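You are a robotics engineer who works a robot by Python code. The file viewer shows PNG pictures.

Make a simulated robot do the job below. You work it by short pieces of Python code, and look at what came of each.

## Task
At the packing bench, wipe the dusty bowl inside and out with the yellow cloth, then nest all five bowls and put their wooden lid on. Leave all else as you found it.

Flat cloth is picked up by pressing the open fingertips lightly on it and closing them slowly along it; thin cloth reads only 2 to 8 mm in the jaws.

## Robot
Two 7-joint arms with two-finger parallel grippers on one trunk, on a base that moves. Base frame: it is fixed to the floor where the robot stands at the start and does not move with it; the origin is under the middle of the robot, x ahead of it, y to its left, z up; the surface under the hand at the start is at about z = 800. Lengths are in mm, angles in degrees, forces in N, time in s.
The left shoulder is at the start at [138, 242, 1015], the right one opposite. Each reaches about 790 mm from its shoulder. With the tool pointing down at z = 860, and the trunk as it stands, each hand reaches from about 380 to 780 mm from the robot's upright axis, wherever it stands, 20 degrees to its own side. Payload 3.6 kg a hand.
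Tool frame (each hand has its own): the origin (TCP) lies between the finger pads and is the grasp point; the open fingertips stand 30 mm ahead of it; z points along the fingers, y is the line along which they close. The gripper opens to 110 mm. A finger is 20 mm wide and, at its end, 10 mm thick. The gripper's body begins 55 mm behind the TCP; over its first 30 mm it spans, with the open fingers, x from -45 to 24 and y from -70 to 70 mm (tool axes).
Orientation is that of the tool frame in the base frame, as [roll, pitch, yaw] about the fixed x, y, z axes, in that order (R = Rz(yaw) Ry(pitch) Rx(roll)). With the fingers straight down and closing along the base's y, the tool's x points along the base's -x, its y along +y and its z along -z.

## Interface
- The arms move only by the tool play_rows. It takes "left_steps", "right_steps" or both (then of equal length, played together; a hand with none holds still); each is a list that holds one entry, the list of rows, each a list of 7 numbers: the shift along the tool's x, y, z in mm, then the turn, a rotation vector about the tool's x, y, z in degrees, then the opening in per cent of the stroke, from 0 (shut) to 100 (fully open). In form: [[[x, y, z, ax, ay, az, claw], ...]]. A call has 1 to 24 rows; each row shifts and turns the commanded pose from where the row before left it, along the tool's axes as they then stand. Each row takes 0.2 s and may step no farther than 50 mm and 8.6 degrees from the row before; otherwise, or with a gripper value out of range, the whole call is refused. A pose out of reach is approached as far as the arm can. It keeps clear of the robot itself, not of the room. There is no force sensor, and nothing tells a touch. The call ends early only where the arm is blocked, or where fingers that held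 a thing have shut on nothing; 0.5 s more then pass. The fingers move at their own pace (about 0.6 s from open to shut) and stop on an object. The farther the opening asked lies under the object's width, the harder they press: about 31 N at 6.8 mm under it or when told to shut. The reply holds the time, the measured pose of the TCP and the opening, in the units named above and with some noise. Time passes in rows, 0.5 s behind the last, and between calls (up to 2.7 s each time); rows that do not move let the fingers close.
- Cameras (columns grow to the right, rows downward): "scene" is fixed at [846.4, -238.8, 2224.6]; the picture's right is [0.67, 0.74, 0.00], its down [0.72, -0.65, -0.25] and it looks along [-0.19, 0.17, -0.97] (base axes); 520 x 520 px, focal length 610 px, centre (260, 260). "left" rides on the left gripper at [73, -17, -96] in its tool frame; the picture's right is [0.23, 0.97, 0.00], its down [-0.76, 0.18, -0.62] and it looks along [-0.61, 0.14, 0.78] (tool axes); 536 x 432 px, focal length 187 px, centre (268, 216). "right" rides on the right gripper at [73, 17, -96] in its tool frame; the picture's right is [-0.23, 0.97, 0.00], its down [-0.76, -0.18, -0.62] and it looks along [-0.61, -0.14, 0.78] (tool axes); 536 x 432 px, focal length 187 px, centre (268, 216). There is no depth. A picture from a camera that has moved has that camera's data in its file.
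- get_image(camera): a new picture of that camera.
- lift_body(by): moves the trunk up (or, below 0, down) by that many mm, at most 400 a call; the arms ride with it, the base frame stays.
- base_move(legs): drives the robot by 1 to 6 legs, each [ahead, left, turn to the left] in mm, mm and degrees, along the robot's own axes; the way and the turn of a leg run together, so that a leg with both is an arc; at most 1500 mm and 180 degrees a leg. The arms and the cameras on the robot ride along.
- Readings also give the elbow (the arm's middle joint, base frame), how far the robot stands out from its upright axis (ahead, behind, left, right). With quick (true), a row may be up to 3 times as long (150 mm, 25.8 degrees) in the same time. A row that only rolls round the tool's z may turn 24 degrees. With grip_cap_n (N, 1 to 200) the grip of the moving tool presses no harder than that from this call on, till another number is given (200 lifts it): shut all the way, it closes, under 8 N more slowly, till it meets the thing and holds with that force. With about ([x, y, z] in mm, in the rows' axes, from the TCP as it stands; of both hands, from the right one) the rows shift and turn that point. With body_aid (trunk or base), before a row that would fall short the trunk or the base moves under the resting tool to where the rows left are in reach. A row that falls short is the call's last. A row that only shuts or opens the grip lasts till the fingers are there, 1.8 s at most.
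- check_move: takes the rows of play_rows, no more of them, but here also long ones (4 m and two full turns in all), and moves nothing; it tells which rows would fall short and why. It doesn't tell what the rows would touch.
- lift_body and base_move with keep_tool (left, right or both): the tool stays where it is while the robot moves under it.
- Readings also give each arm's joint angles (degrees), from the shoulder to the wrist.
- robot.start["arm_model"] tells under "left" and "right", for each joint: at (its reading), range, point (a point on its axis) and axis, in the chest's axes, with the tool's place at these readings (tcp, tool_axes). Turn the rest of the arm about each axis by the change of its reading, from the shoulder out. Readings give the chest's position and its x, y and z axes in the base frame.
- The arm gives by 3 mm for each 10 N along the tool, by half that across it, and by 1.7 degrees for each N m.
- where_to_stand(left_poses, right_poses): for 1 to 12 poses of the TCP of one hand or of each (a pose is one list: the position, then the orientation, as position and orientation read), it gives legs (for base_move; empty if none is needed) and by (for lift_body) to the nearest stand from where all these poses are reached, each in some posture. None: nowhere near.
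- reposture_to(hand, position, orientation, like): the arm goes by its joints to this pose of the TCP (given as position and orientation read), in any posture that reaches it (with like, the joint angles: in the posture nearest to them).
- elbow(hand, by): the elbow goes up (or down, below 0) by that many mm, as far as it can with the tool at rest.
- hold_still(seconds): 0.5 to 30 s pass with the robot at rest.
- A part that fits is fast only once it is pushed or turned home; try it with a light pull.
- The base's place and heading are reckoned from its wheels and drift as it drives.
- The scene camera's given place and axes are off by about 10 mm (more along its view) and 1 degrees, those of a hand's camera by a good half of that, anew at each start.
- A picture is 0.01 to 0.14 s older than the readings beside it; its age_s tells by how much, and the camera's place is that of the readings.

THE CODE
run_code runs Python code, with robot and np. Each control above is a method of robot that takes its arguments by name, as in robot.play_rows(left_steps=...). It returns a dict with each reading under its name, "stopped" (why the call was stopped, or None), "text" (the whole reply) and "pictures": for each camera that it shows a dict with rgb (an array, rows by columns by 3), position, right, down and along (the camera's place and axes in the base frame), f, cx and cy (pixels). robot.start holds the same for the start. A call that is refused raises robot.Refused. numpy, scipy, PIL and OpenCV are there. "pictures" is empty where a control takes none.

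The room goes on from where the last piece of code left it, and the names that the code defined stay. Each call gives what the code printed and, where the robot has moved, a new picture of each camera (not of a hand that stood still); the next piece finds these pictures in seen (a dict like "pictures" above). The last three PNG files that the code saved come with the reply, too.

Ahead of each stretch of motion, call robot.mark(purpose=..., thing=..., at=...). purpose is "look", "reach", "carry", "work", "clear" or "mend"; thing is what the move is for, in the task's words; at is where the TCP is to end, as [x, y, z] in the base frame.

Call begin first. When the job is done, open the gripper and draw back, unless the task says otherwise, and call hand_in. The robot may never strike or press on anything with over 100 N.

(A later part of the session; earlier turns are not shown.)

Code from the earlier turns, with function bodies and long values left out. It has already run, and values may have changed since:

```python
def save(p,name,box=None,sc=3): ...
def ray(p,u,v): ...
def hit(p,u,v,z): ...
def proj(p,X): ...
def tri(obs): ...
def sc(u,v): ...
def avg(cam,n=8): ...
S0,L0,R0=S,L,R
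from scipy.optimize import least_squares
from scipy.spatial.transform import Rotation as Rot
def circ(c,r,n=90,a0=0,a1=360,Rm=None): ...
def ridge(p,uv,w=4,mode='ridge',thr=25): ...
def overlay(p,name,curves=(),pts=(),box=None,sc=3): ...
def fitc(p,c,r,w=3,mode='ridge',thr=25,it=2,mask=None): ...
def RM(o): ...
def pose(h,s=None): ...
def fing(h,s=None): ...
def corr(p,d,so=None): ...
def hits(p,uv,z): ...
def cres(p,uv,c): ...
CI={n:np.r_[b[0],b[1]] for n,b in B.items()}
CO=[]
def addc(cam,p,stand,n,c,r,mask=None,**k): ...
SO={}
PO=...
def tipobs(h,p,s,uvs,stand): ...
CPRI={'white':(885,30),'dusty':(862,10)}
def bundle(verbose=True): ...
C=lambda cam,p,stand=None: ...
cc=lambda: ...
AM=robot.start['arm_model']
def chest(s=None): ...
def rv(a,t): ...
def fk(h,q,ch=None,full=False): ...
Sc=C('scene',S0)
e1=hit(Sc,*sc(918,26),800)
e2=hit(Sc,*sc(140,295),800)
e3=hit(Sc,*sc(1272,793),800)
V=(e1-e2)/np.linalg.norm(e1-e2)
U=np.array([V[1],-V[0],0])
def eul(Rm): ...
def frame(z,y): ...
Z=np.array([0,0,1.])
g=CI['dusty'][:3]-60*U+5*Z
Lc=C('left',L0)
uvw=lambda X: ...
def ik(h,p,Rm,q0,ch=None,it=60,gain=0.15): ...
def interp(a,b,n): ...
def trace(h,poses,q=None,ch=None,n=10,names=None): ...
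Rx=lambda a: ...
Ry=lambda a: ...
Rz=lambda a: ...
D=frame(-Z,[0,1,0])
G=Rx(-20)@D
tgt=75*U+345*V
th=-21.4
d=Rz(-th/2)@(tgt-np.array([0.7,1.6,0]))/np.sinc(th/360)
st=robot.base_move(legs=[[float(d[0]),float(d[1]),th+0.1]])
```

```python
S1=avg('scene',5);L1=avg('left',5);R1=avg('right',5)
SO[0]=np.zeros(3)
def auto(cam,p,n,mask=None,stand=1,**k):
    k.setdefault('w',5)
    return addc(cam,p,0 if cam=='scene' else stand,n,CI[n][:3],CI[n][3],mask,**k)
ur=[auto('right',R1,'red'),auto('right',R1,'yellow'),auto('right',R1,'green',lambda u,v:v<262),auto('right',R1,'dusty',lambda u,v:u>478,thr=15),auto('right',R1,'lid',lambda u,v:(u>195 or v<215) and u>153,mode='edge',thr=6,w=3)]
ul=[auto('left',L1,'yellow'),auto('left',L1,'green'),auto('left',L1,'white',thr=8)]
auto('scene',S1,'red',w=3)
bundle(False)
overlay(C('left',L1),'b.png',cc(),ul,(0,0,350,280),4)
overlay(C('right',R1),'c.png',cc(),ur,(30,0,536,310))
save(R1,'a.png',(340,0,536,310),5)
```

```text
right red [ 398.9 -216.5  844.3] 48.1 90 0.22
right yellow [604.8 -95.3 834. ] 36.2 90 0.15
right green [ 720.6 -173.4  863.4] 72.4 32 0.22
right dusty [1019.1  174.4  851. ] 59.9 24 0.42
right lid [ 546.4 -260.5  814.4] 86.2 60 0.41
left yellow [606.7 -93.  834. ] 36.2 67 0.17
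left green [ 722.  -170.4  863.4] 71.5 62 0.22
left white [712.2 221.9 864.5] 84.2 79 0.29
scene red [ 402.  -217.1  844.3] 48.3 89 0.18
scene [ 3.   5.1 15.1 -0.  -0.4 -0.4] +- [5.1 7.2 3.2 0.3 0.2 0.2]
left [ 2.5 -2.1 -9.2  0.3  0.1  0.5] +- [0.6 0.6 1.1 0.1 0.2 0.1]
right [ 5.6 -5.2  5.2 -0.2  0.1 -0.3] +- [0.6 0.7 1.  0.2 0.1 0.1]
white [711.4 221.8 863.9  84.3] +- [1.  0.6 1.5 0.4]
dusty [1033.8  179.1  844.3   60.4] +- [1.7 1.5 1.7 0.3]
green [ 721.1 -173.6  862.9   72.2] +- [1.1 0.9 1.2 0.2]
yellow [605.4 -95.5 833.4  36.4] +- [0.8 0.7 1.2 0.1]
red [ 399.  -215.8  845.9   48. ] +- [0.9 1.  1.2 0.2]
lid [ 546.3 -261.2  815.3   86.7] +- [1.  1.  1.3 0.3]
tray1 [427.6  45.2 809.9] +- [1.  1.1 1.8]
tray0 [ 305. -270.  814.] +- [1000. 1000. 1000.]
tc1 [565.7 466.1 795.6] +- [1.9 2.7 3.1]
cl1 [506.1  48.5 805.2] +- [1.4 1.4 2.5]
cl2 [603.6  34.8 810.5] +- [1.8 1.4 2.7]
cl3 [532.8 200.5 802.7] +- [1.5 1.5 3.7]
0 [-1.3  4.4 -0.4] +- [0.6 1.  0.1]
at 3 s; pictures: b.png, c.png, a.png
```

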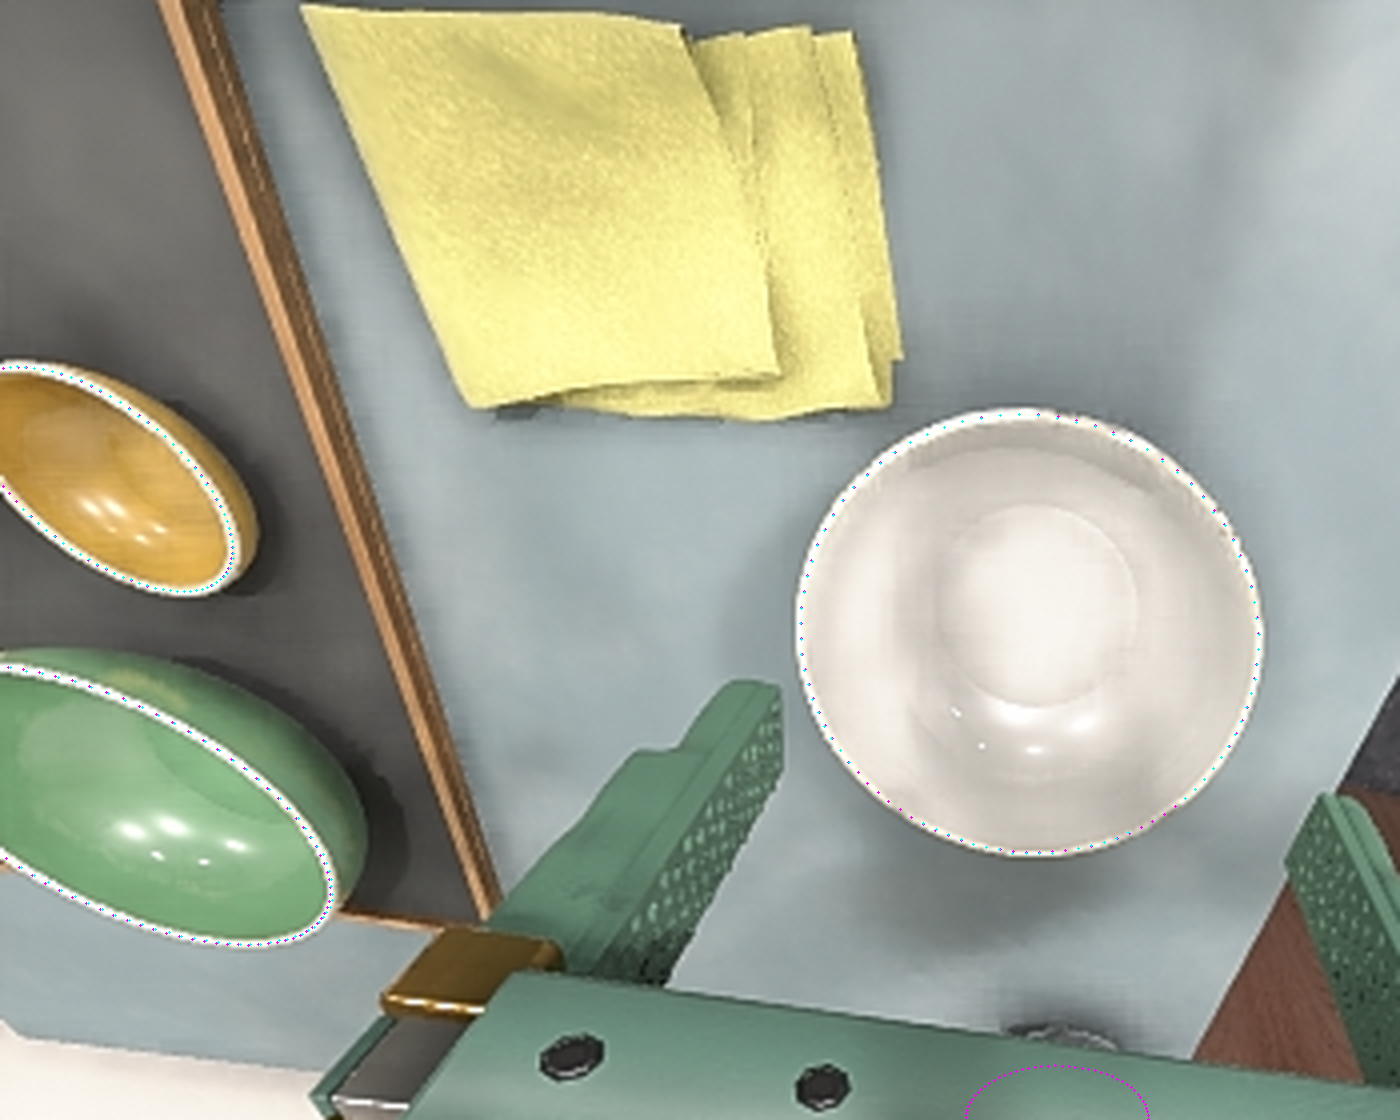

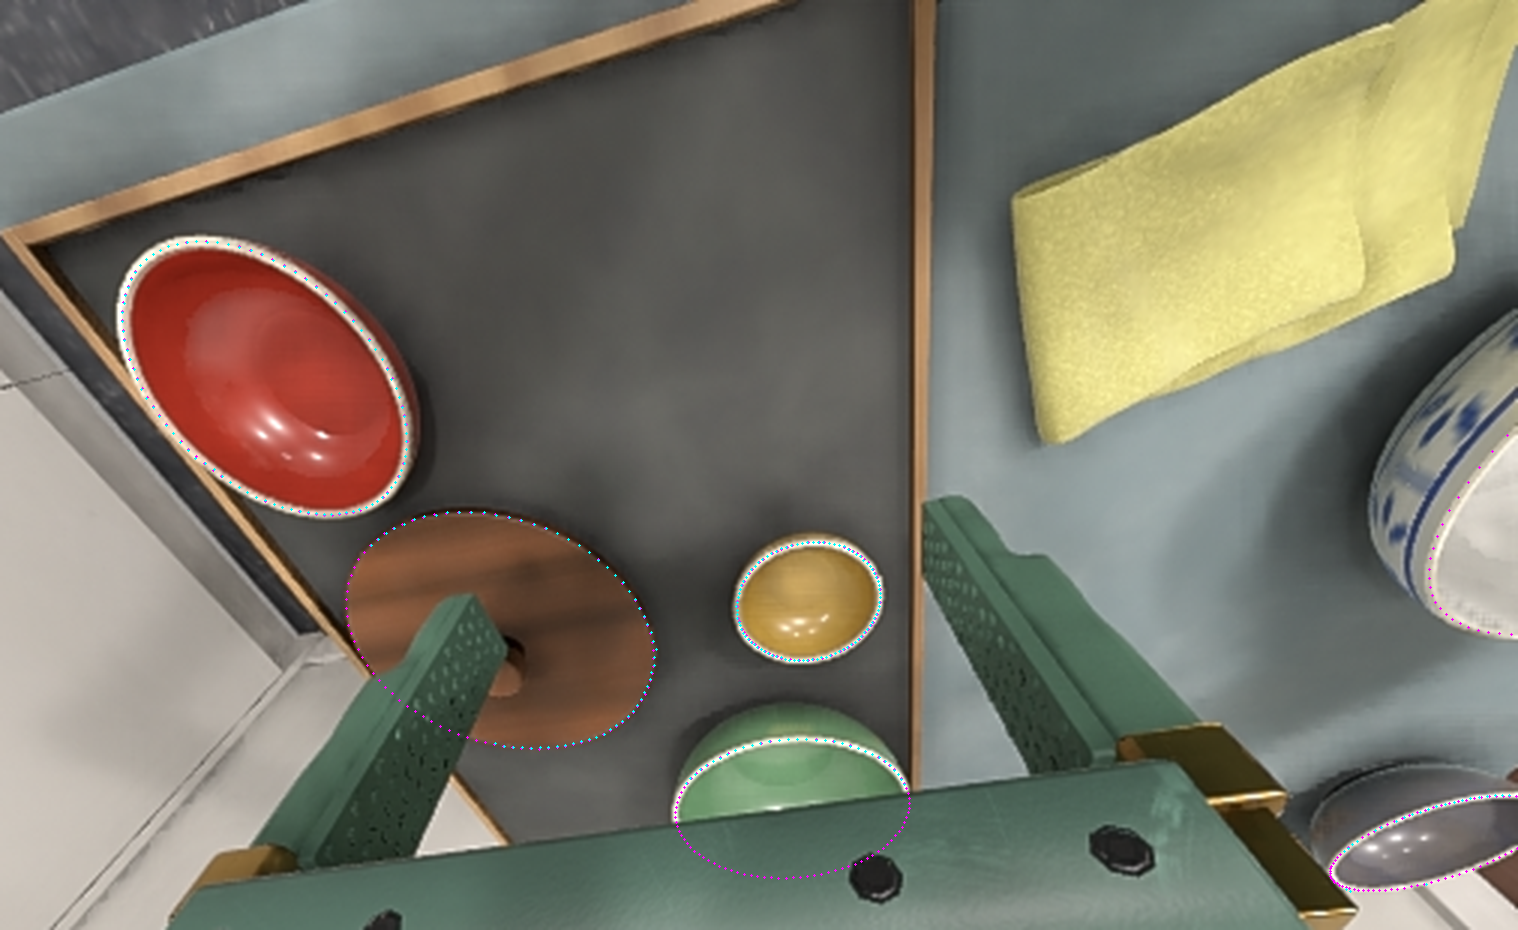

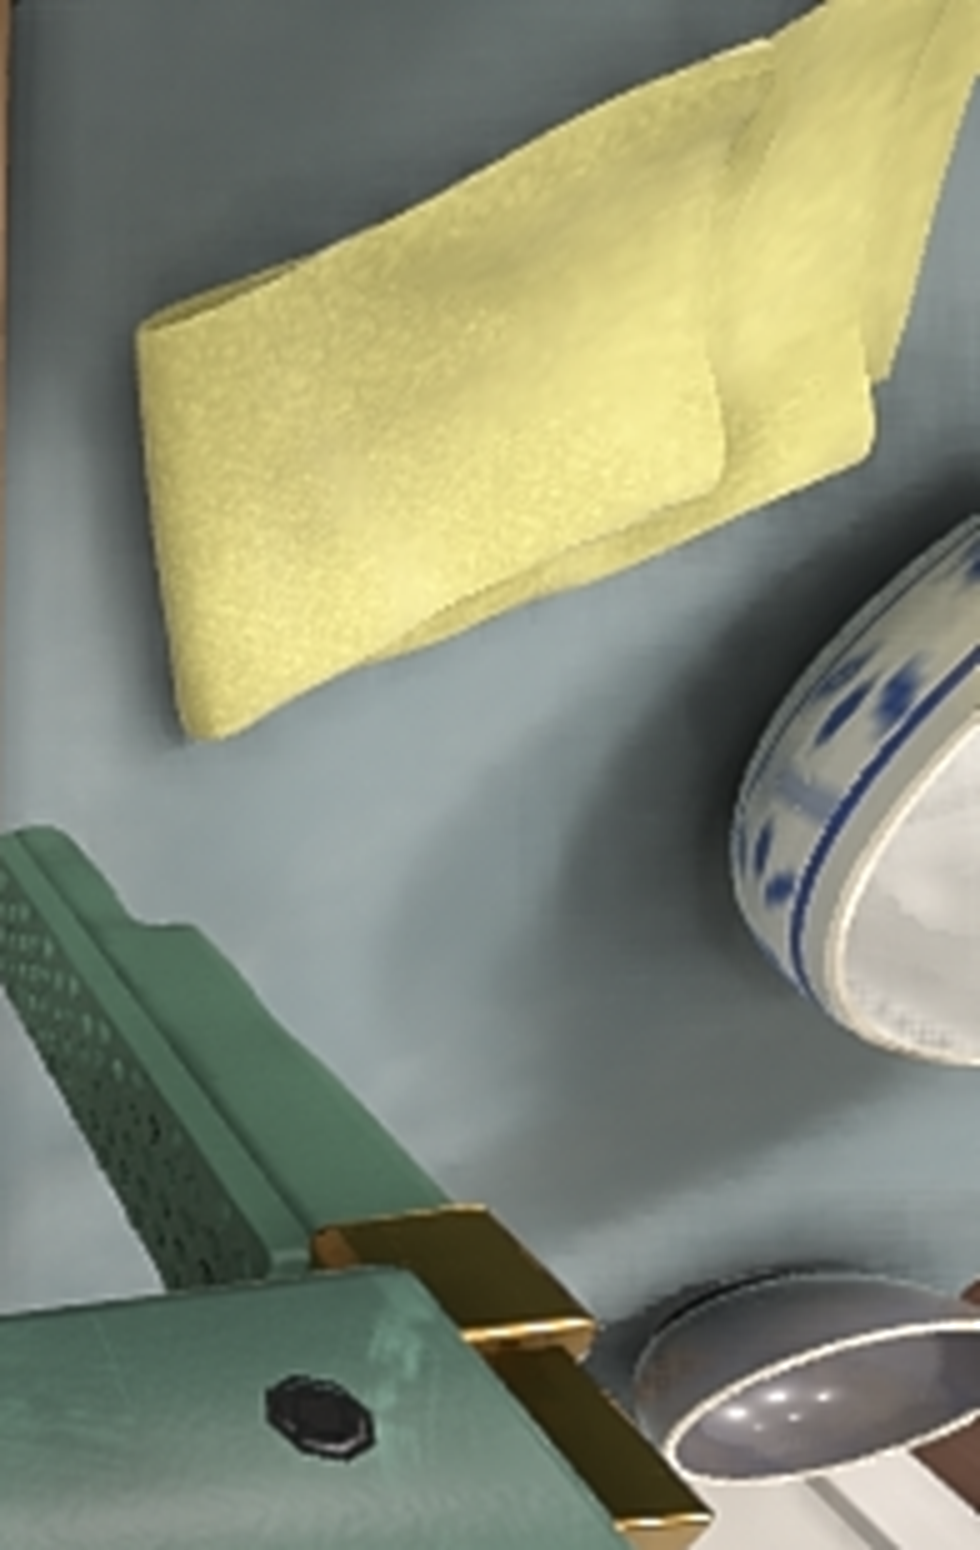

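```python
Lc0,Rc0,Sc,Lc1,Rc1=C('left',L0,0),C('right',R0,0),C('scene',S1),C('left',L1),C('right',R1)
def tri(obs):
    A=np.zeros((3,3));b=np.zeros(3)
    for p,u,v in obs:
        o,d=ray(p,u,v);M=np.eye(3)-np.outer(d,d);A+=M;b+=M@o
    X=np.linalg.solve(A,b)
    X=least_squares(lambda X:np.concatenate([proj(p,X)-[u,v] for p,u,v in obs]),X).x
    return X,[np.round(proj(p,X)-[u,v],1) for p,u,v in obs]
s7=lambda u,v:(Sc,245+u/7,180+v/7); l4=lambda u,v:(Lc1,u/4,v/4); r5=lambda u,v:(Rc1,340+u/5,v/5)
for n,o in [('fold near',[s7(82,325),l4(302,6),r5(143,330)]),('fold far',[s7(243,550),l4(472,408),r5(205,740)]),('top near',[s7(350,167),l4(680,26),r5(768,40)]),('top far',[s7(501,349),l4(779,372),r5(718,490)]),('bot far',[s7(596,324),l4(892,403),r5(872,452),(Lc0,110+824/5,150+308/5)]),('bot near',[s7(456,104),l4(853,32),(Lc0,110+931/5,150+122/5)])]:
    print(n,*tri(o))
def edge(p,a,b,n=25,w=4,thr=4):
    uv=np.linspace(a,b,n+2); o=ridge(p,uv,w,'edge',thr); return o[1:-1]
for nm,ax,obs in [('left edge',V,[(Sc,(399,145),(508,385)),(Lc1,(436,5),(340,187)),(Lc1,(320,224),(300,261)),(Lc0,(402,211),(370,234))]),('right edge',V,[(Sc,(104,275),(178,515)),(Rc0,(194.5,3),(204,175)),(Rc1,(9,50),(60,132))])]:
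    for p,a,b in obs:
        e=edge(p,a,b,w=2.5); print(nm,len(e),[ (z,np.round(np.polyfit(hits(p,e,z)@U-500,hits(p,e,z)@ax,1)*[100,1],1).tolist()) for z in (785,792,800)])
def prof(c,Rr,H,rb,pw,n=8):
    return [circ([c[0],c[1],c[2]-H*t],rb+(Rr+1.8-rb)*(1-t**pw)**(1/pw*1.0)) for t in np.linspace(0,1,n)]
save(R1,'a.png',(235,170,345,285),10)
save(L1,'b.png',(0,80,110,245),8)
save(R1,'c.png',(456,240,536,305),12)
```

```text
fold near [505.2  46.8 808.8] [array([-0.8,  0. ]), array([0.1, 0. ]), array([0.2, 0. ])]
fold far [602.4  34.5 812.9] [array([-0.1, -0.3]), array([0.1, 0. ]), array([-0. ,  0.1])]
top near [526.1 152.8 813.9] [array([-0.8, -0.1]), array([0.1, 0.3]), array([ 0.1, -0.1])]
top far [608.9 148.1 813. ] [array([-0.2, -0.5]), array([0. , 0.3]), array([-0.1, -0.1])]
bot far [624.1 182.5 806.4] [array([ 0.7, -0.8]), array([-0.6,  0.2]), array([-0.2,  0.2]), array([ 0.8, -0.1])]
bot near [532.4 199.6 804.6] [array([-0.3, -0.2]), array([ 0.2, -0. ]), array([-0.3,  0.1])]
left edge 25 [(785, [-0.8, 644.0]), (792, [-0.8, 641.3]), (800, [-0.8, 638.2])]
left edge 25 [(785, [-0.8, 646.5]), (792, [-0.8, 642.5]), (800, [-0.8, 638.0])]
left edge 25 [(785, [-1.0, 646.5]), (792, [-1.0, 642.6]), (800, [-1.0, 638.1])]
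left edge 25 [(785, [-1.3, 652.8]), (792, [-1.3, 644.5]), (800, [-1.3, 635.1])]
right edge 25 [(785, [-0.8, -157.3]), (792, [-0.8, -156.1]), (800, [-0.8, -154.7])]
right edge 25 [(785, [-0.9, -158.3]), (792, [-0.9, -156.2]), (800, [-0.9, -153.9])]
right edge 23 [(785, [-30.1, -210.1]), (792, [-30.1, -202.5]), (800, [-30.1, -193.8])]
at 3 s; pictures: a.png, b.png, c.png
```

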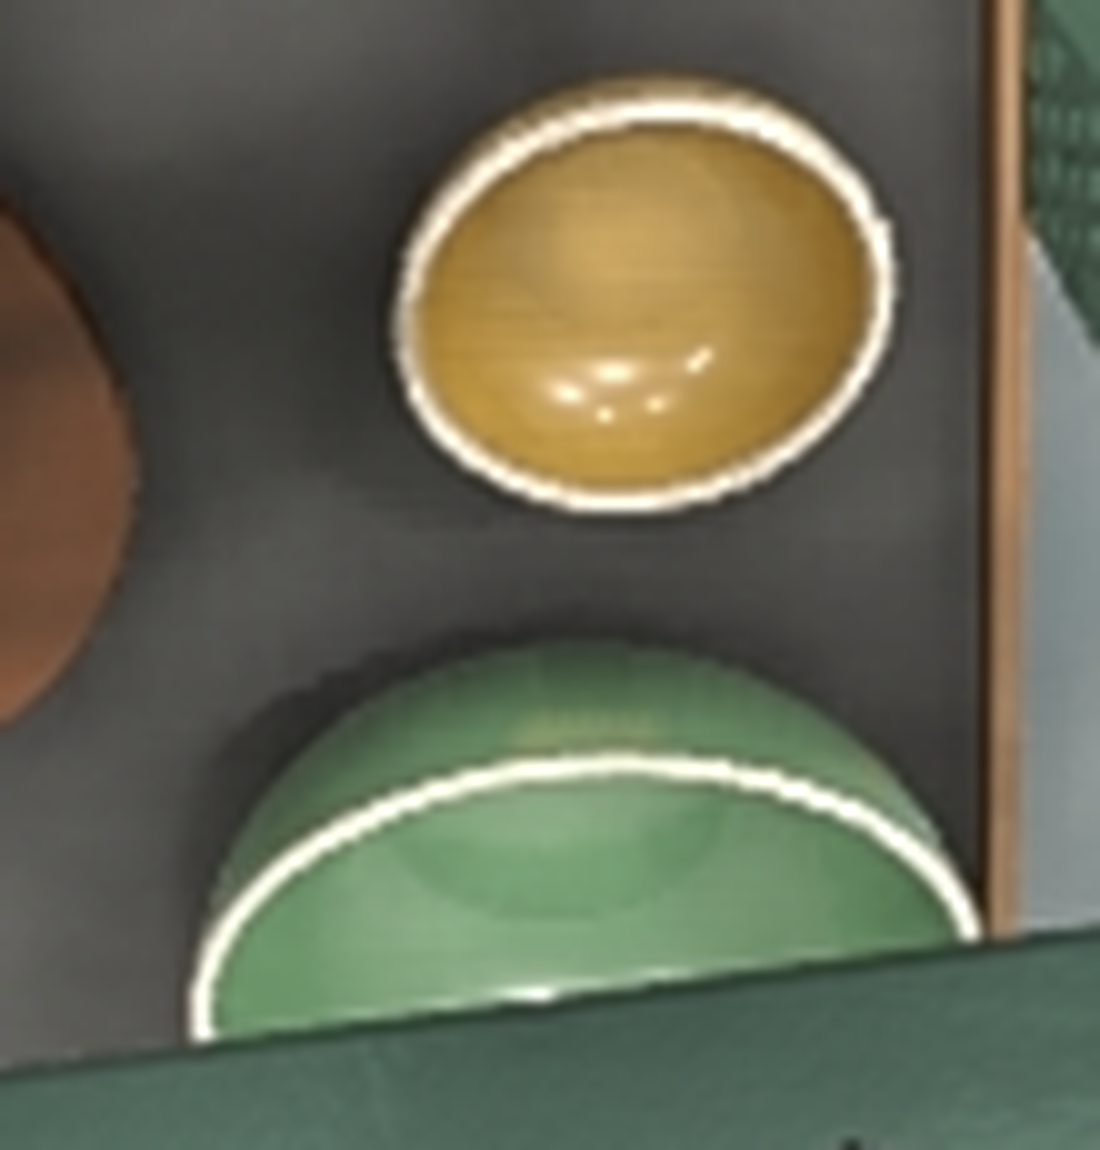

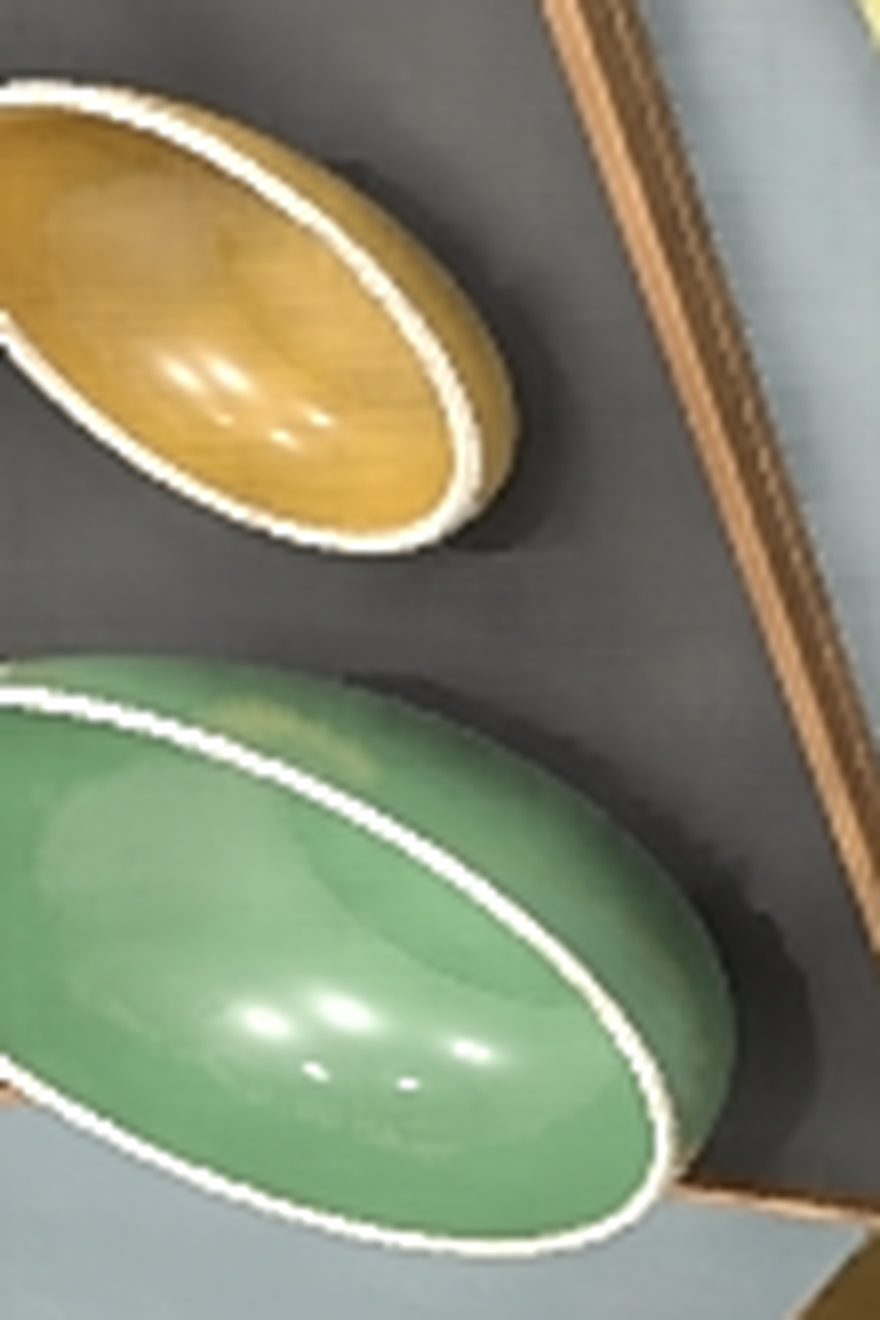

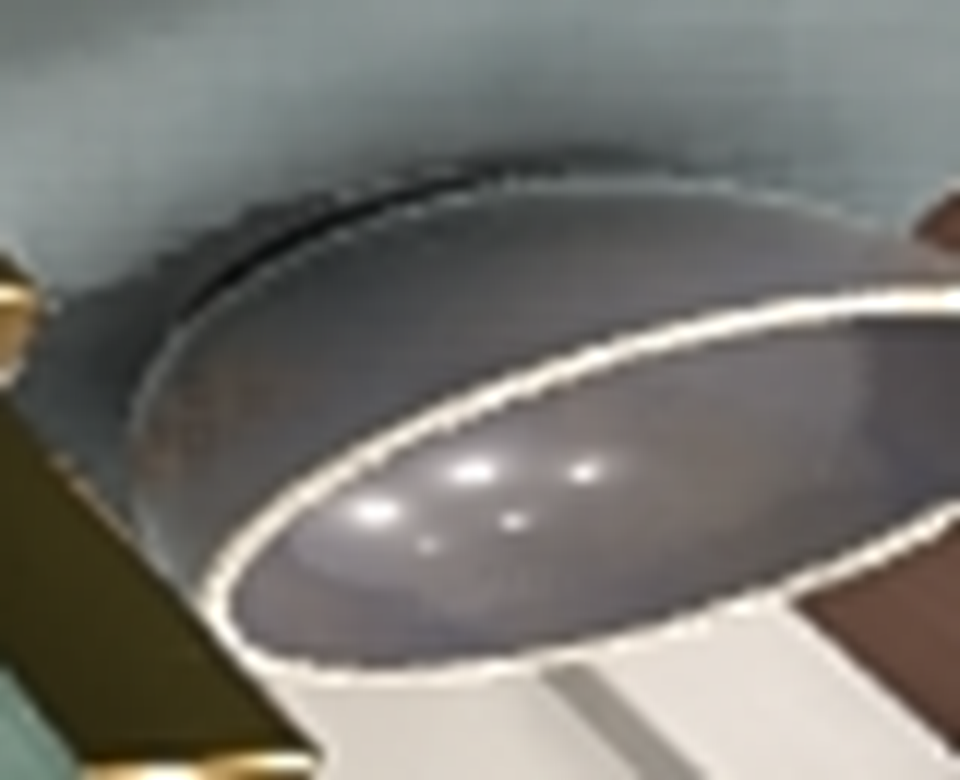

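```python
def envelope(p,uv,c,zs):
    out=[]
    for z in zs:
        X=hits(p,uv,c[2]-z); out.append(np.hypot(X[:,0]-c[0],X[:,1]-c[1]))
    return np.array(out)
g1=np.array([(235+u/10,170+v/10) for u,v in[(205,930),(240,830),(300,750),(400,678),(560,636),(700,660),(800,715),(900,810),(950,870)]])
g2=np.array([(u/8,80+v/8) for u,v in[(30,662),(150,655),(330,683),(500,750),(640,855),(715,960),(737,1050),(712,1140)]])
d1=np.array([(456+u/12,240+v/12) for u,v in[(180,575),(135,500),(130,440),(180,325),(300,240),(450,188),(600,172),(750,188),(880,225),(950,262)]])
fr=np.array([0,.1,.2,.3,.4,.5,.6,.65,.7,.75])
np.set_printoptions(linewidth=200)
print(fr*60.3)
for p,uv,n in[(Rc1,g1,'green'),(Lc1,g2,'green'),(Rc1,d1,'dusty')]:
    c=CI[n];k=60.3/c[3]; E=envelope(p,uv,c,fr*c[3])*k; print(n);print(E.T);print('min',E.min(1))
# inner floor circles
for p,uv,n in[(Lc1,np.array([(938,600),(1137,610),(1040,505),(1040,707)])/4,'white'),(Rc1,np.array([(235+u/10,170+v/10) for u,v in[(395,830),(460,895),(560,920),(680,880),(725,800)]]),'green'),(Sc,np.array([(245+u/7,180+v/7) for u,v in[(730,425),(855,305),(998,415),(865,553)]]),'white'),(Lc1,np.array([(u/8,80+v/8) for u,v in[(300,830),(340,910),(440,975),(550,1008)]]),'green')]:
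    c=CI[n]; print(n)
    for z in (801,805,809,813,817): print(z,envelope(p,uv,c,[c[2]-z])[0])
```

```text
[ 0.   6.  12.1 18.1 24.1 30.1 36.2 39.2 42.2 45.2]
green
[[63.5 61.7 60.8 61.  62.2 64.3 67.4 69.2 71.2 73.3]
 [70.4 66.3 62.8 59.9 57.7 56.4 55.9 56.1 56.4 57. ]
 [77.  71.8 66.9 62.3 58.  54.3 51.1 49.7 48.6 47.6]
 [82.8 77.1 71.4 65.8 60.3 55.  49.8 47.3 44.8 42.4]
 [85.1 79.2 73.3 67.4 61.5 55.6 49.7 46.8 43.8 40.9]
 [80.5 74.8 69.1 63.5 58.1 52.8 47.7 45.3 43.  40.7]
 [73.4 68.2 63.2 58.6 54.3 50.7 47.7 46.4 45.4 44.6]
 [64.3 60.8 58.1 56.2 55.3 55.4 56.5 57.4 58.6 59.9]
 [62.  60.3 59.8 60.3 61.8 64.4 67.8 69.8 71.9 74.2]]
min [62.  60.3 58.1 56.2 54.3 50.7 47.7 45.3 43.  40.7]
green
[[66.7 62.9 60.2 58.9 58.9 60.4 63.1 64.9 66.9 69.2]
 [74.2 68.6 63.7 59.5 56.4 54.5 53.9 54.1 54.7 55.6]
 [84.3 77.4 70.6 64.2 58.2 52.6 47.8 45.8 44.  42.5]
 [91.3 83.8 76.3 68.9 61.6 54.3 47.2 43.7 40.3 36.9]
 [92.  84.5 76.9 69.4 61.9 54.4 47.  43.3 39.6 36. ]
 [87.2 80.1 73.1 66.2 59.7 53.4 47.7 45.1 42.7 40.5]
 [79.6 73.3 67.5 62.3 57.8 54.3 51.8 51.  50.6 50.5]
 [69.  65.1 62.2 60.6 60.3 61.4 63.7 65.3 67.1 69.3]]
min [66.7 62.9 60.2 58.9 56.4 52.6 47.  43.3 39.6 36. ]
dusty
[[ 67.4  60.7  57.8  59.   64.2  72.6  83.1  89.   95.1 101.5]
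 [ 88.6  77.5  67.7  60.2  55.6  54.8  57.9  60.8  64.4  68.7]
 [104.   91.5  79.7  68.9  59.5  52.3  48.4  48.   48.6  50.2]
 [127.2 114.1 101.1  88.2  75.6  63.2  51.4  45.9  40.7  36. ]
 [134.7 121.5 108.4  95.2  82.   68.8  55.6  49.   42.4  35.9]
 [131.6 118.5 105.5  92.5  79.6  66.9  54.4  48.4  42.5  36.9]
 [120.6 107.7  95.1  82.7  70.9  59.9  50.3  46.2  42.8  40.4]
 [102.7  90.6  79.1  68.8  60.1  53.9  51.1  51.2  52.2  54.2]
 [ 83.7  73.6  65.4  60.   58.2  60.1  65.6  69.5  73.9  78.7]
 [ 71.4  64.2  60.3  60.4  64.4  71.6  81.3  86.8  92.6  98.7]]
min [67.4 60.7 57.8 59.  55.6 52.3 48.4 45.9 40.7 35.9]
white
801 [43.3 44.3 44.7 44.7]
805 [42.9 44.  45.6 42.7]
809 [42.5 43.7 46.5 40.8]
813 [42.1 43.5 47.4 38.8]
817 [41.8 43.4 48.3 36.8]
green
801 [38.5 44.3 49.2 45.9 37.6]
805 [36.8 40.  44.  41.5 35.7]
809 [35.6 35.9 38.7 37.2 34.4]
813 [35.  32.1 33.5 33.2 33.7]
817 [35.  28.6 28.2 29.5 33.6]
white
801 [44.  44.8 48.2 43.7]
805 [44.6 43.5 47.3 44.8]
809 [45.2 42.2 46.4 45.8]
813 [45.8 40.9 45.5 46.9]
817 [46.4 39.6 44.6 48. ]
green
801 [45.4 53.  51.7 46.9]
805 [40.7 47.  45.8 42.5]
809 [36.3 41.1 40.  38.4]
813 [32.4 35.2 34.2 34.8]
817 [29.1 29.4 28.6 32. ]
at 3 s; pictures: none, as the robot has not moved
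```

```python
HD=Rz(st['robot x, y, heading'][2]); RO=np.array(st['robot x, y, heading'][:2]+[0.]) if isinstance(st['robot x, y, heading'],list) else np.r_[st['robot x, y, heading'][:2],0]
W=lambda x,y,z:RO+HD@np.array([x,y,z],float)
toR=lambda p:HD.T@(np.asarray(p)-RO)
CMD={h:[*pose(h),100.] for h in('left','right')}
from scipy.interpolate import PchipInterpolator
from scipy.spatial.transform import RotationSpline, Slerp
def dense(h,wps,start=None):
    a=start or CMD[h]; out=[tuple(a)]
    for w in wps:
        w=(np.array(w[0],float),w[1],w[2] if len(w)>2 else out[-1][2]); a=out[-1]
        n=max(2,int(max(np.linalg.norm(w[0]-a[0])/2,np.degrees(Rot.from_matrix(a[1].T@w[1]).magnitude())/.35)))
        for i,(p,Rm) in enumerate(interp(a,w,n)): out.append((p,Rm,a[2]+(w[2]-a[2])*(i+1)/n))
    return out
def cost(d,v,w):
    P_=np.array([x[0] for x in d]);Q=Rot.from_matrix(np.array([x[1] for x in d]))
    return np.r_[0,np.cumsum(np.maximum(np.linalg.norm(np.diff(P_,axis=0),axis=1)/v,np.degrees((Q[:-1].inv()*Q[1:]).magnitude())/w)+1e-6)]
def sample(d,c,n,ease=True):
    sp=np.ones(n)
    if ease and n>=4: sp[0]=.5;sp[-1]=.35;sp[-2]=.7
    t=np.cumsum(sp)/sp.sum()*c[-1]; t=np.minimum(t,c[-1])
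    P_=np.array([x[0] for x in d]);Q=Slerp(c,Rot.from_matrix(np.array([x[1] for x in d])))(t).as_matrix();g=np.interp(t,c,[x[2] for x in d])
    return [(np.array([np.interp(x,c,P_[:,k]) for k in range(3)]),Q[i],g[i]) for i,x in enumerate(t)]
def plan(left=None,right=None,v=42,w=8,ease=True):
    ds={h:dense(h,x) for h,x in(('left',left),('right',right)) if x}
    cs={h:cost(d,v,w) for h,d in ds.items()}; m=max(c[-1] for c in cs.values())
    n=int(np.ceil(m)) if (m<=3 or not ease) else int(np.ceil(m+1.45))
    return {h:sample(ds[h],cs[h],max(n,1),ease) for h in ds}
def torows(a,seq):
    rows=[]
    for b in seq:
        rows.append([float(x) for x in np.r_[a[1].T@(b[0]-a[0]),Rot.from_matrix(a[1].T@b[1]).as_rotvec(degrees=True),np.clip(b[2],0,100)]]); a=b
    return rows
def dev(h):
    p,Rm=pose(h); return p-CMD[h][0],Rot.from_matrix(Rm@CMD[h][1].T).as_rotvec(degrees=True)
def report(hs=('left','right')):
    for h in hs: print(h,'pos',st[h+'_position'],'dev',*dev(h),'open',st[h+'_opening'],'q',np.round(st[h+'_joint angles']),'elbow z',st[h+'_elbow'][2])
def check(pl):
    n=len(next(iter(pl.values()))); k=int(np.ceil(n/24))
    idx=list(range(n-1,-1,-k))[::-1]
    r=robot.check_move(**{h+'_steps':[torows(CMD[h],[s[i] for i in idx])] for h,s in pl.items()}); print('check',n,r['text']); return r
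def play(pl,**kw):
    global st
    n=len(next(iter(pl.values()))); k=int(np.ceil(n/24)); m=int(np.ceil(n/k))
    for i in range(0,n,m):
        r=robot.play_rows(**{h+'_steps':[torows(CMD[h],s[i:i+m])] for h,s in pl.items()},**kw)
        st={**st,**r}
        for h,s in pl.items(): CMD[h]=list(s[i:i+m][-1])
        print('t',st['t'],'chest z',st['chest position'][2]);report()
        if r['stopped'] or 'short' in r['text']:
            print('STOPPED',r['text']); return False
    return True
def mark(pu,th,at): robot.mark(purpose=pu,thing=th,at=[float(round(x,1)) for x in at])
def rimgrip(c,e,tilt,depth,ysign=1):
    e=np.array(e,float);e/=np.linalg.norm(e); t=np.radians(tilt)
    z=-(Z*np.cos(t)+e*np.sin(t)); Rm=frame(z,ysign*e)
    return c[:3]+e*c[3]+z*(depth-30),Rm
gp,gR=rimgrip(CI['dusty'],-HD[:,0],16,25)
clR=Rz(-8)@D; clP=np.array([561,98,0.])
pl=plan(left=[(gp-gR[:,2]*130-HD[:,0]*25,gR,45),(gp-gR[:,2]*65,gR,42)],right=[(clP+[0,0,900],clR,58),(clP+[0,0,852],clR,58)])
check(pl)
```

```text
check 15 every row is in reach
at 3 s; pictures: scene
```

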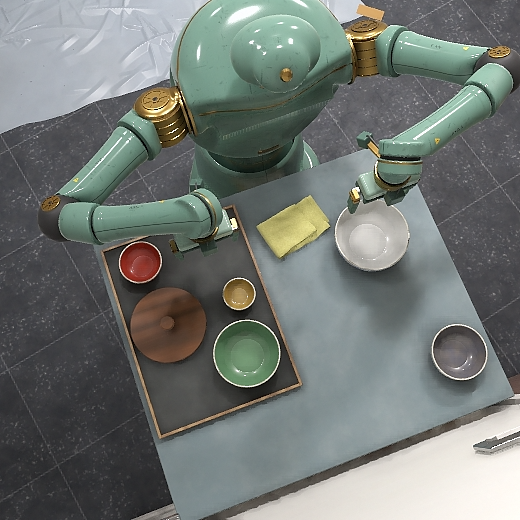

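```python
mark('reach','dusty bowl and yellow cloth',gp)
play(pl)
print(st['text'])
L2=avg('left',4);R2=avg('right',4)
ul=[auto('left',L2,'dusty')]
overlay(C('left',L2),'a.png',cc(),ul,None,2)
```

```text
t 7.0 chest z 1021.5
left pos [958.5, 210.1, 911.8] dev [-1.3  1.7  0.2] [-0.  -0.1 -0.1] open 47.0 q [ 127.   21. -111.   55.  129.  -88.  147.] elbow z 1097.1
right pos [560.8, 98.5, 851.9] dev [-0.2  0.5 -0.1] [ 0.2 -0.1 -0.2] open 63.7 q [ 110.   22.  -85.  123. -126.  116. -131.] elbow z 1018.1
t: 7.0
left_position: [958.5, 210.1, 911.8]
left_orientation: [-163.9, 0.0, -111.7]
left_opening: 47.0
left_joint angles: [127.0, 20.8, -111.2, 55.0, 129.1, -87.9, 147.4]
left_elbow: [710.4, 441.7, 1097.1]
right_position: [560.8, 98.5, 851.9]
right_orientation: [179.8, 0.1, 171.8]
right_opening: 63.7
right_joint angles: [109.5, 22.4, -84.6, 123.1, -125.6, 115.6, -130.7]
right_elbow: [479.2, -176.3, 1018.1]
left joints allow a turn about the tool's z of: [330.0, -40.0]
right joints allow a turn about the tool's z of: [330.0, -50.0]
trunk travel left (down, up): [-135.0, 628.0]
robot x, y, heading: [193.0, 293.1, -21.6]
stands out: [785.0, 301.0, 403.0, 392.0]
chest position: [304.4, 246.9, 1021.5]
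chest axes: [[0.8783, -0.3432, -0.3328], [0.364, 0.9314, 0.0], [0.31, -0.1211, 0.943]]
left dusty [1038.2  182.5  844.3] 61.2 80 0.21
at 7 s; pictures: scene, right, left, a.png
```

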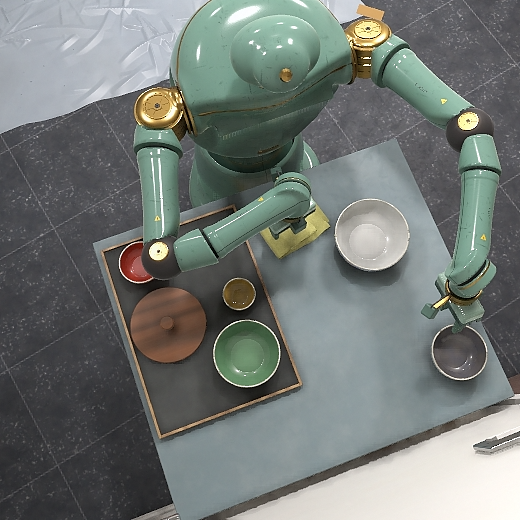

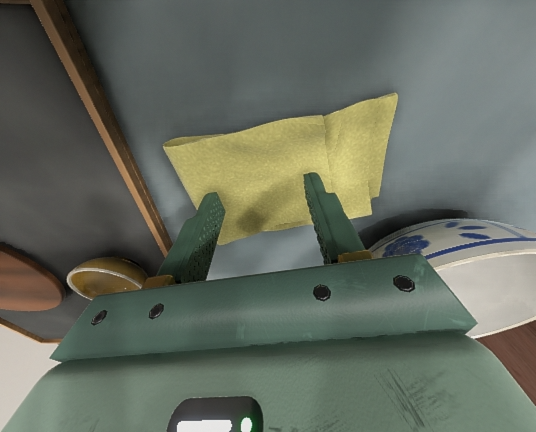

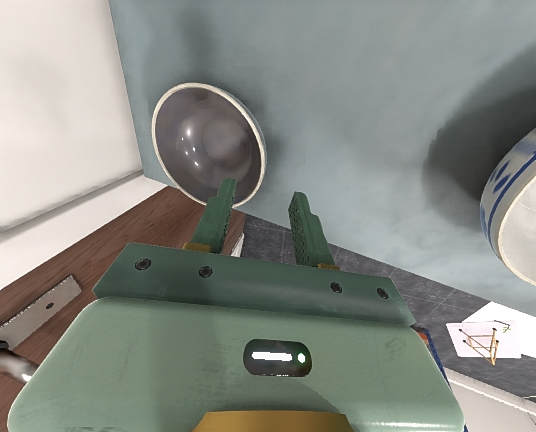

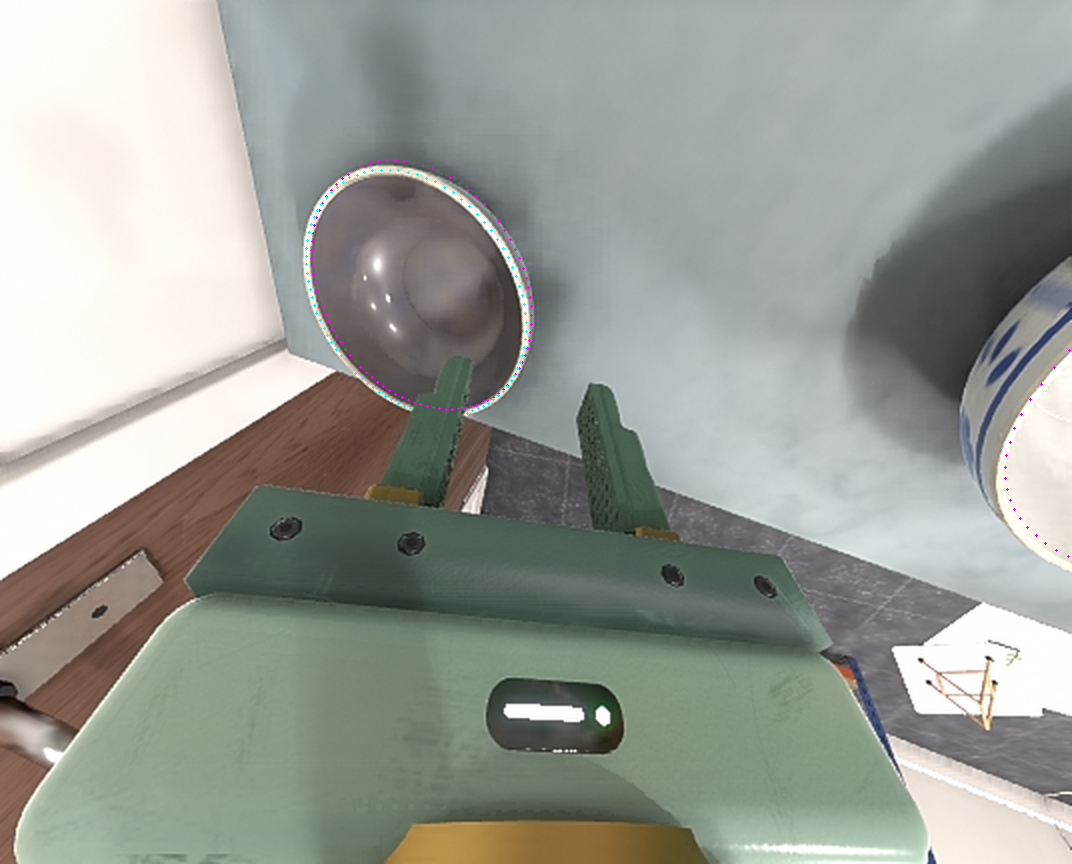

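```python
ur=[auto('right',R2,'yellow',lambda u,v:u<140 and v<295,thr=10,w=4)]
PO+=[('right',R2,1,'cl3',(397.5,93),.7),('left',L1,1,'cl3',(853/4,32/4),.7),('right',R2,1,'cl1',(163.5,146),1),('left',L1,1,'cl1',(302/4,6/4),1),('right',R1,1,'cl1',(340+143/5,330/5),1)]
bundle(False)
print(np.array([robot.get_image(camera='left')['pictures']['left']['position'] for i in range(6)]))
overlay(C('left',L2),'a.png',cc()+[fing('left')],ul,(130,60,536,300),4)
overlay(C('right',R2),'b.png',cc()+[fing('right')],ur,(50,80,536,340),3)
```

```text
right yellow [603.6 -92.4 833.4] 35.6 47 0.24
scene [ 6.  -2.2  8.3 -0.3 -0.5 -0.7] +- [4.6 6.4 1.4 0.3 0.2 0.1]
left [ 3.3 -2.9 -9.7  0.1  0.3  0.3] +- [0.6 0.6 0.8 0.1 0.1 0.1]
right [ 5.  -5.1  5.  -0.4  0.3 -0.5] +- [0.5 0.6 0.9 0.1 0.1 0.1]
white [712.  223.2 863.7  84.6] +- [0.5 0.4 1.2 0.3]
dusty [1036.4  182.4  844.9   60.8] +- [0.6 0.4 1.  0.2]
green [ 723.6 -173.8  862.4   72.6] +- [0.8 0.5 1.  0.2]
yellow [607.  -95.9 832.4  36.6] +- [0.7 0.5 0.9 0.1]
red [ 399.8 -217.8  844.6   48.3] +- [0.7 0.7 1.  0.1]
lid [ 548.4 -262.8  814.5   87.2] +- [0.8 0.7 1.  0.2]
tray1 [427.5  44.5 809.4] +- [0.9 1.  1.6]
tray0 [ 305. -270.  814.] +- [1000. 1000. 1000.]
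tc1 [564.5 467.6 795. ] +- [1.5 2.6 3.1]
cl1 [506.3  47.  807.5] +- [0.7 0.7 1.3]
cl2 [604.4  35.  810.2] +- [1.7 1.4 2.5]
cl3 [532.6 199.6 802.3] +- [0.5 0.7 1.4]
0 [-1.4  2.4 -0.4] +- [0.4 0.8 0.1]
[[ 922.8  146.1 1009.4]
 [ 922.8  146.1 1009.4]
 [ 922.8  146.1 1009.4]
 [ 922.8  146.1 1009.4]
 [ 922.8  146.1 1009.4]
 [ 922.8  146.1 1009.4]]
at 7 s; pictures: a.png, b.png
```

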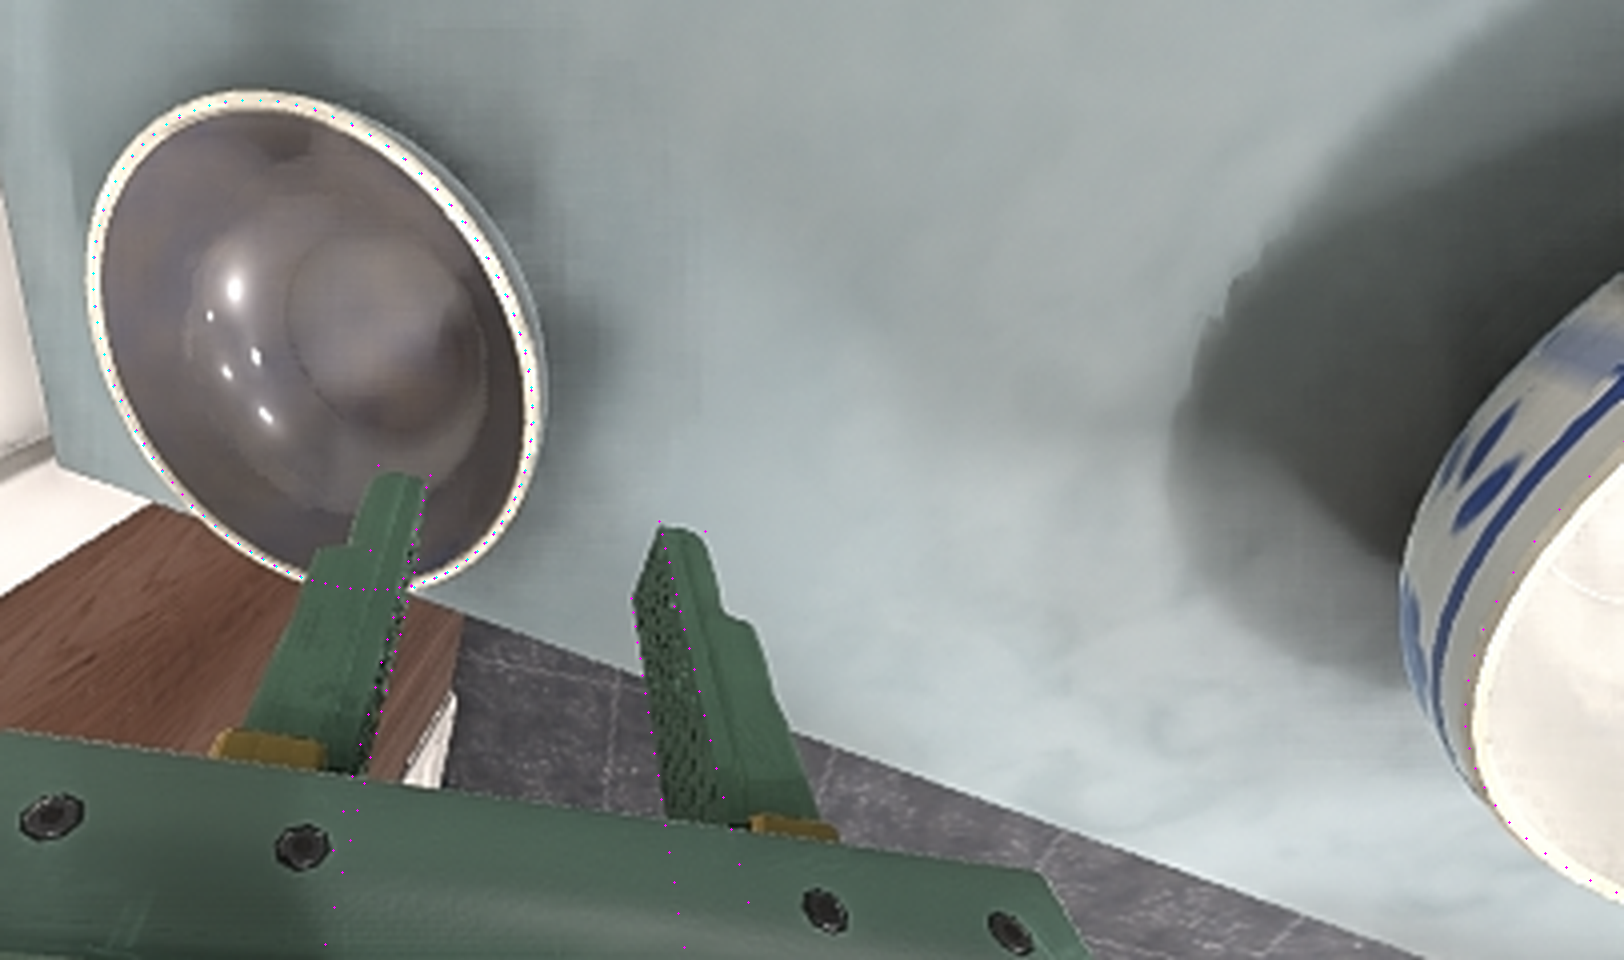

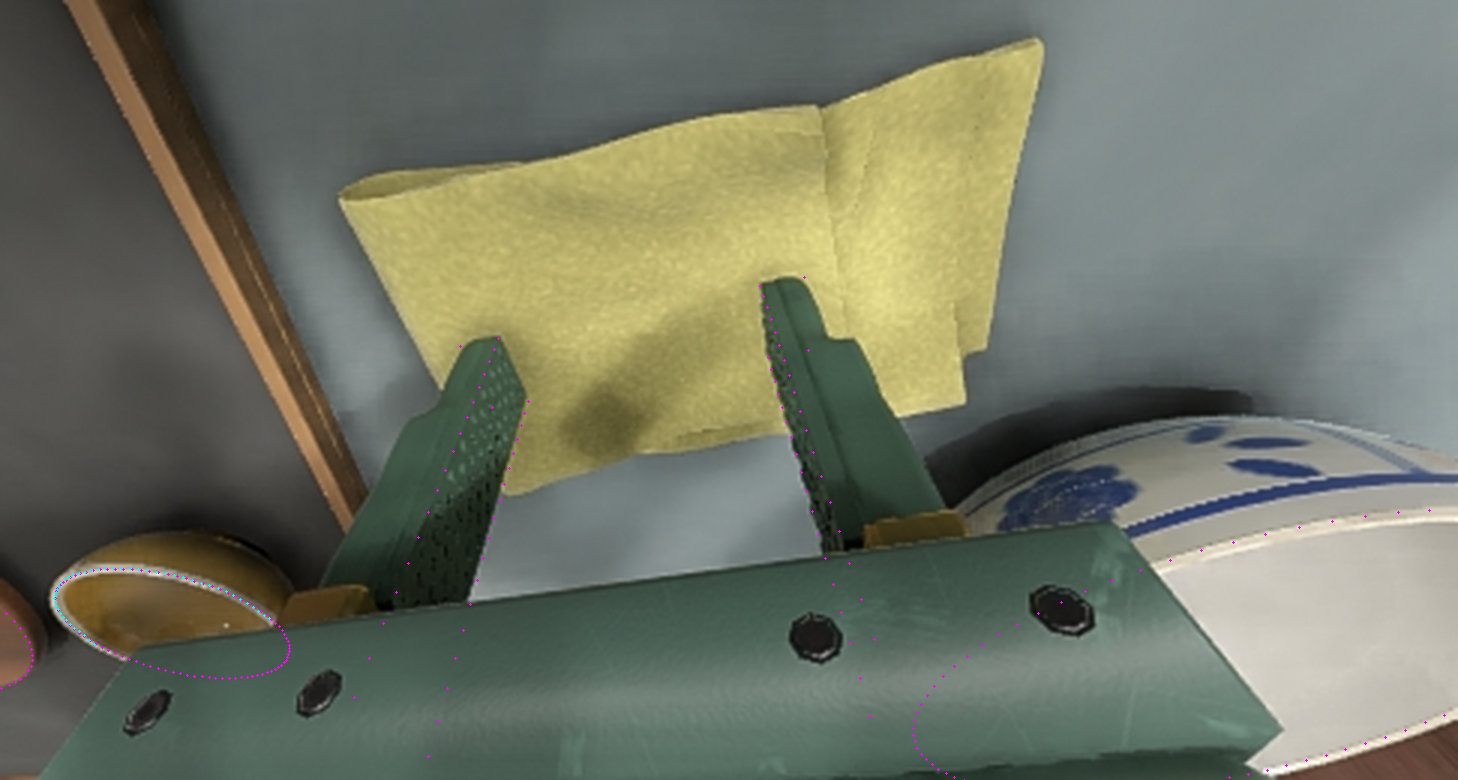

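```python
CMD['left'][0]=CMD['left'][0]+0.7*dev('left')[0]
gp,gR=rimgrip(CI['dusty'],-HD[:,0],16,25)
pl=plan(left=[(gp,gR,30)],right=[(clP+[0,0,834],clR,58)],v=25)
pl['left']+=[(gp,gR,12),(gp,gR,0),(gp,gR,0)];pl['right']+=[pl['right'][-1]]*3
mark('reach','dusty bowl and yellow cloth',gp)
play(pl)
```

```text
t 8.8 chest z 1021.5
left pos [981.2, 203.8, 849.9] dev [ 2.7 -1.5  0.2] [-0.   0.2 -0.3] open 0.0 q [ 118.   17. -110.   44.  125.  -83.  140.] elbow z 1053.1
right pos [561.2, 99.3, 833.5] dev [ 0.2  1.3 -0.5] [ 0.2 -0.1 -0.2] open 63.7 q [ 108.   22.  -86.  123. -127.  114. -130.] elbow z 1009.6
at 9 s; pictures: scene, right, left
```

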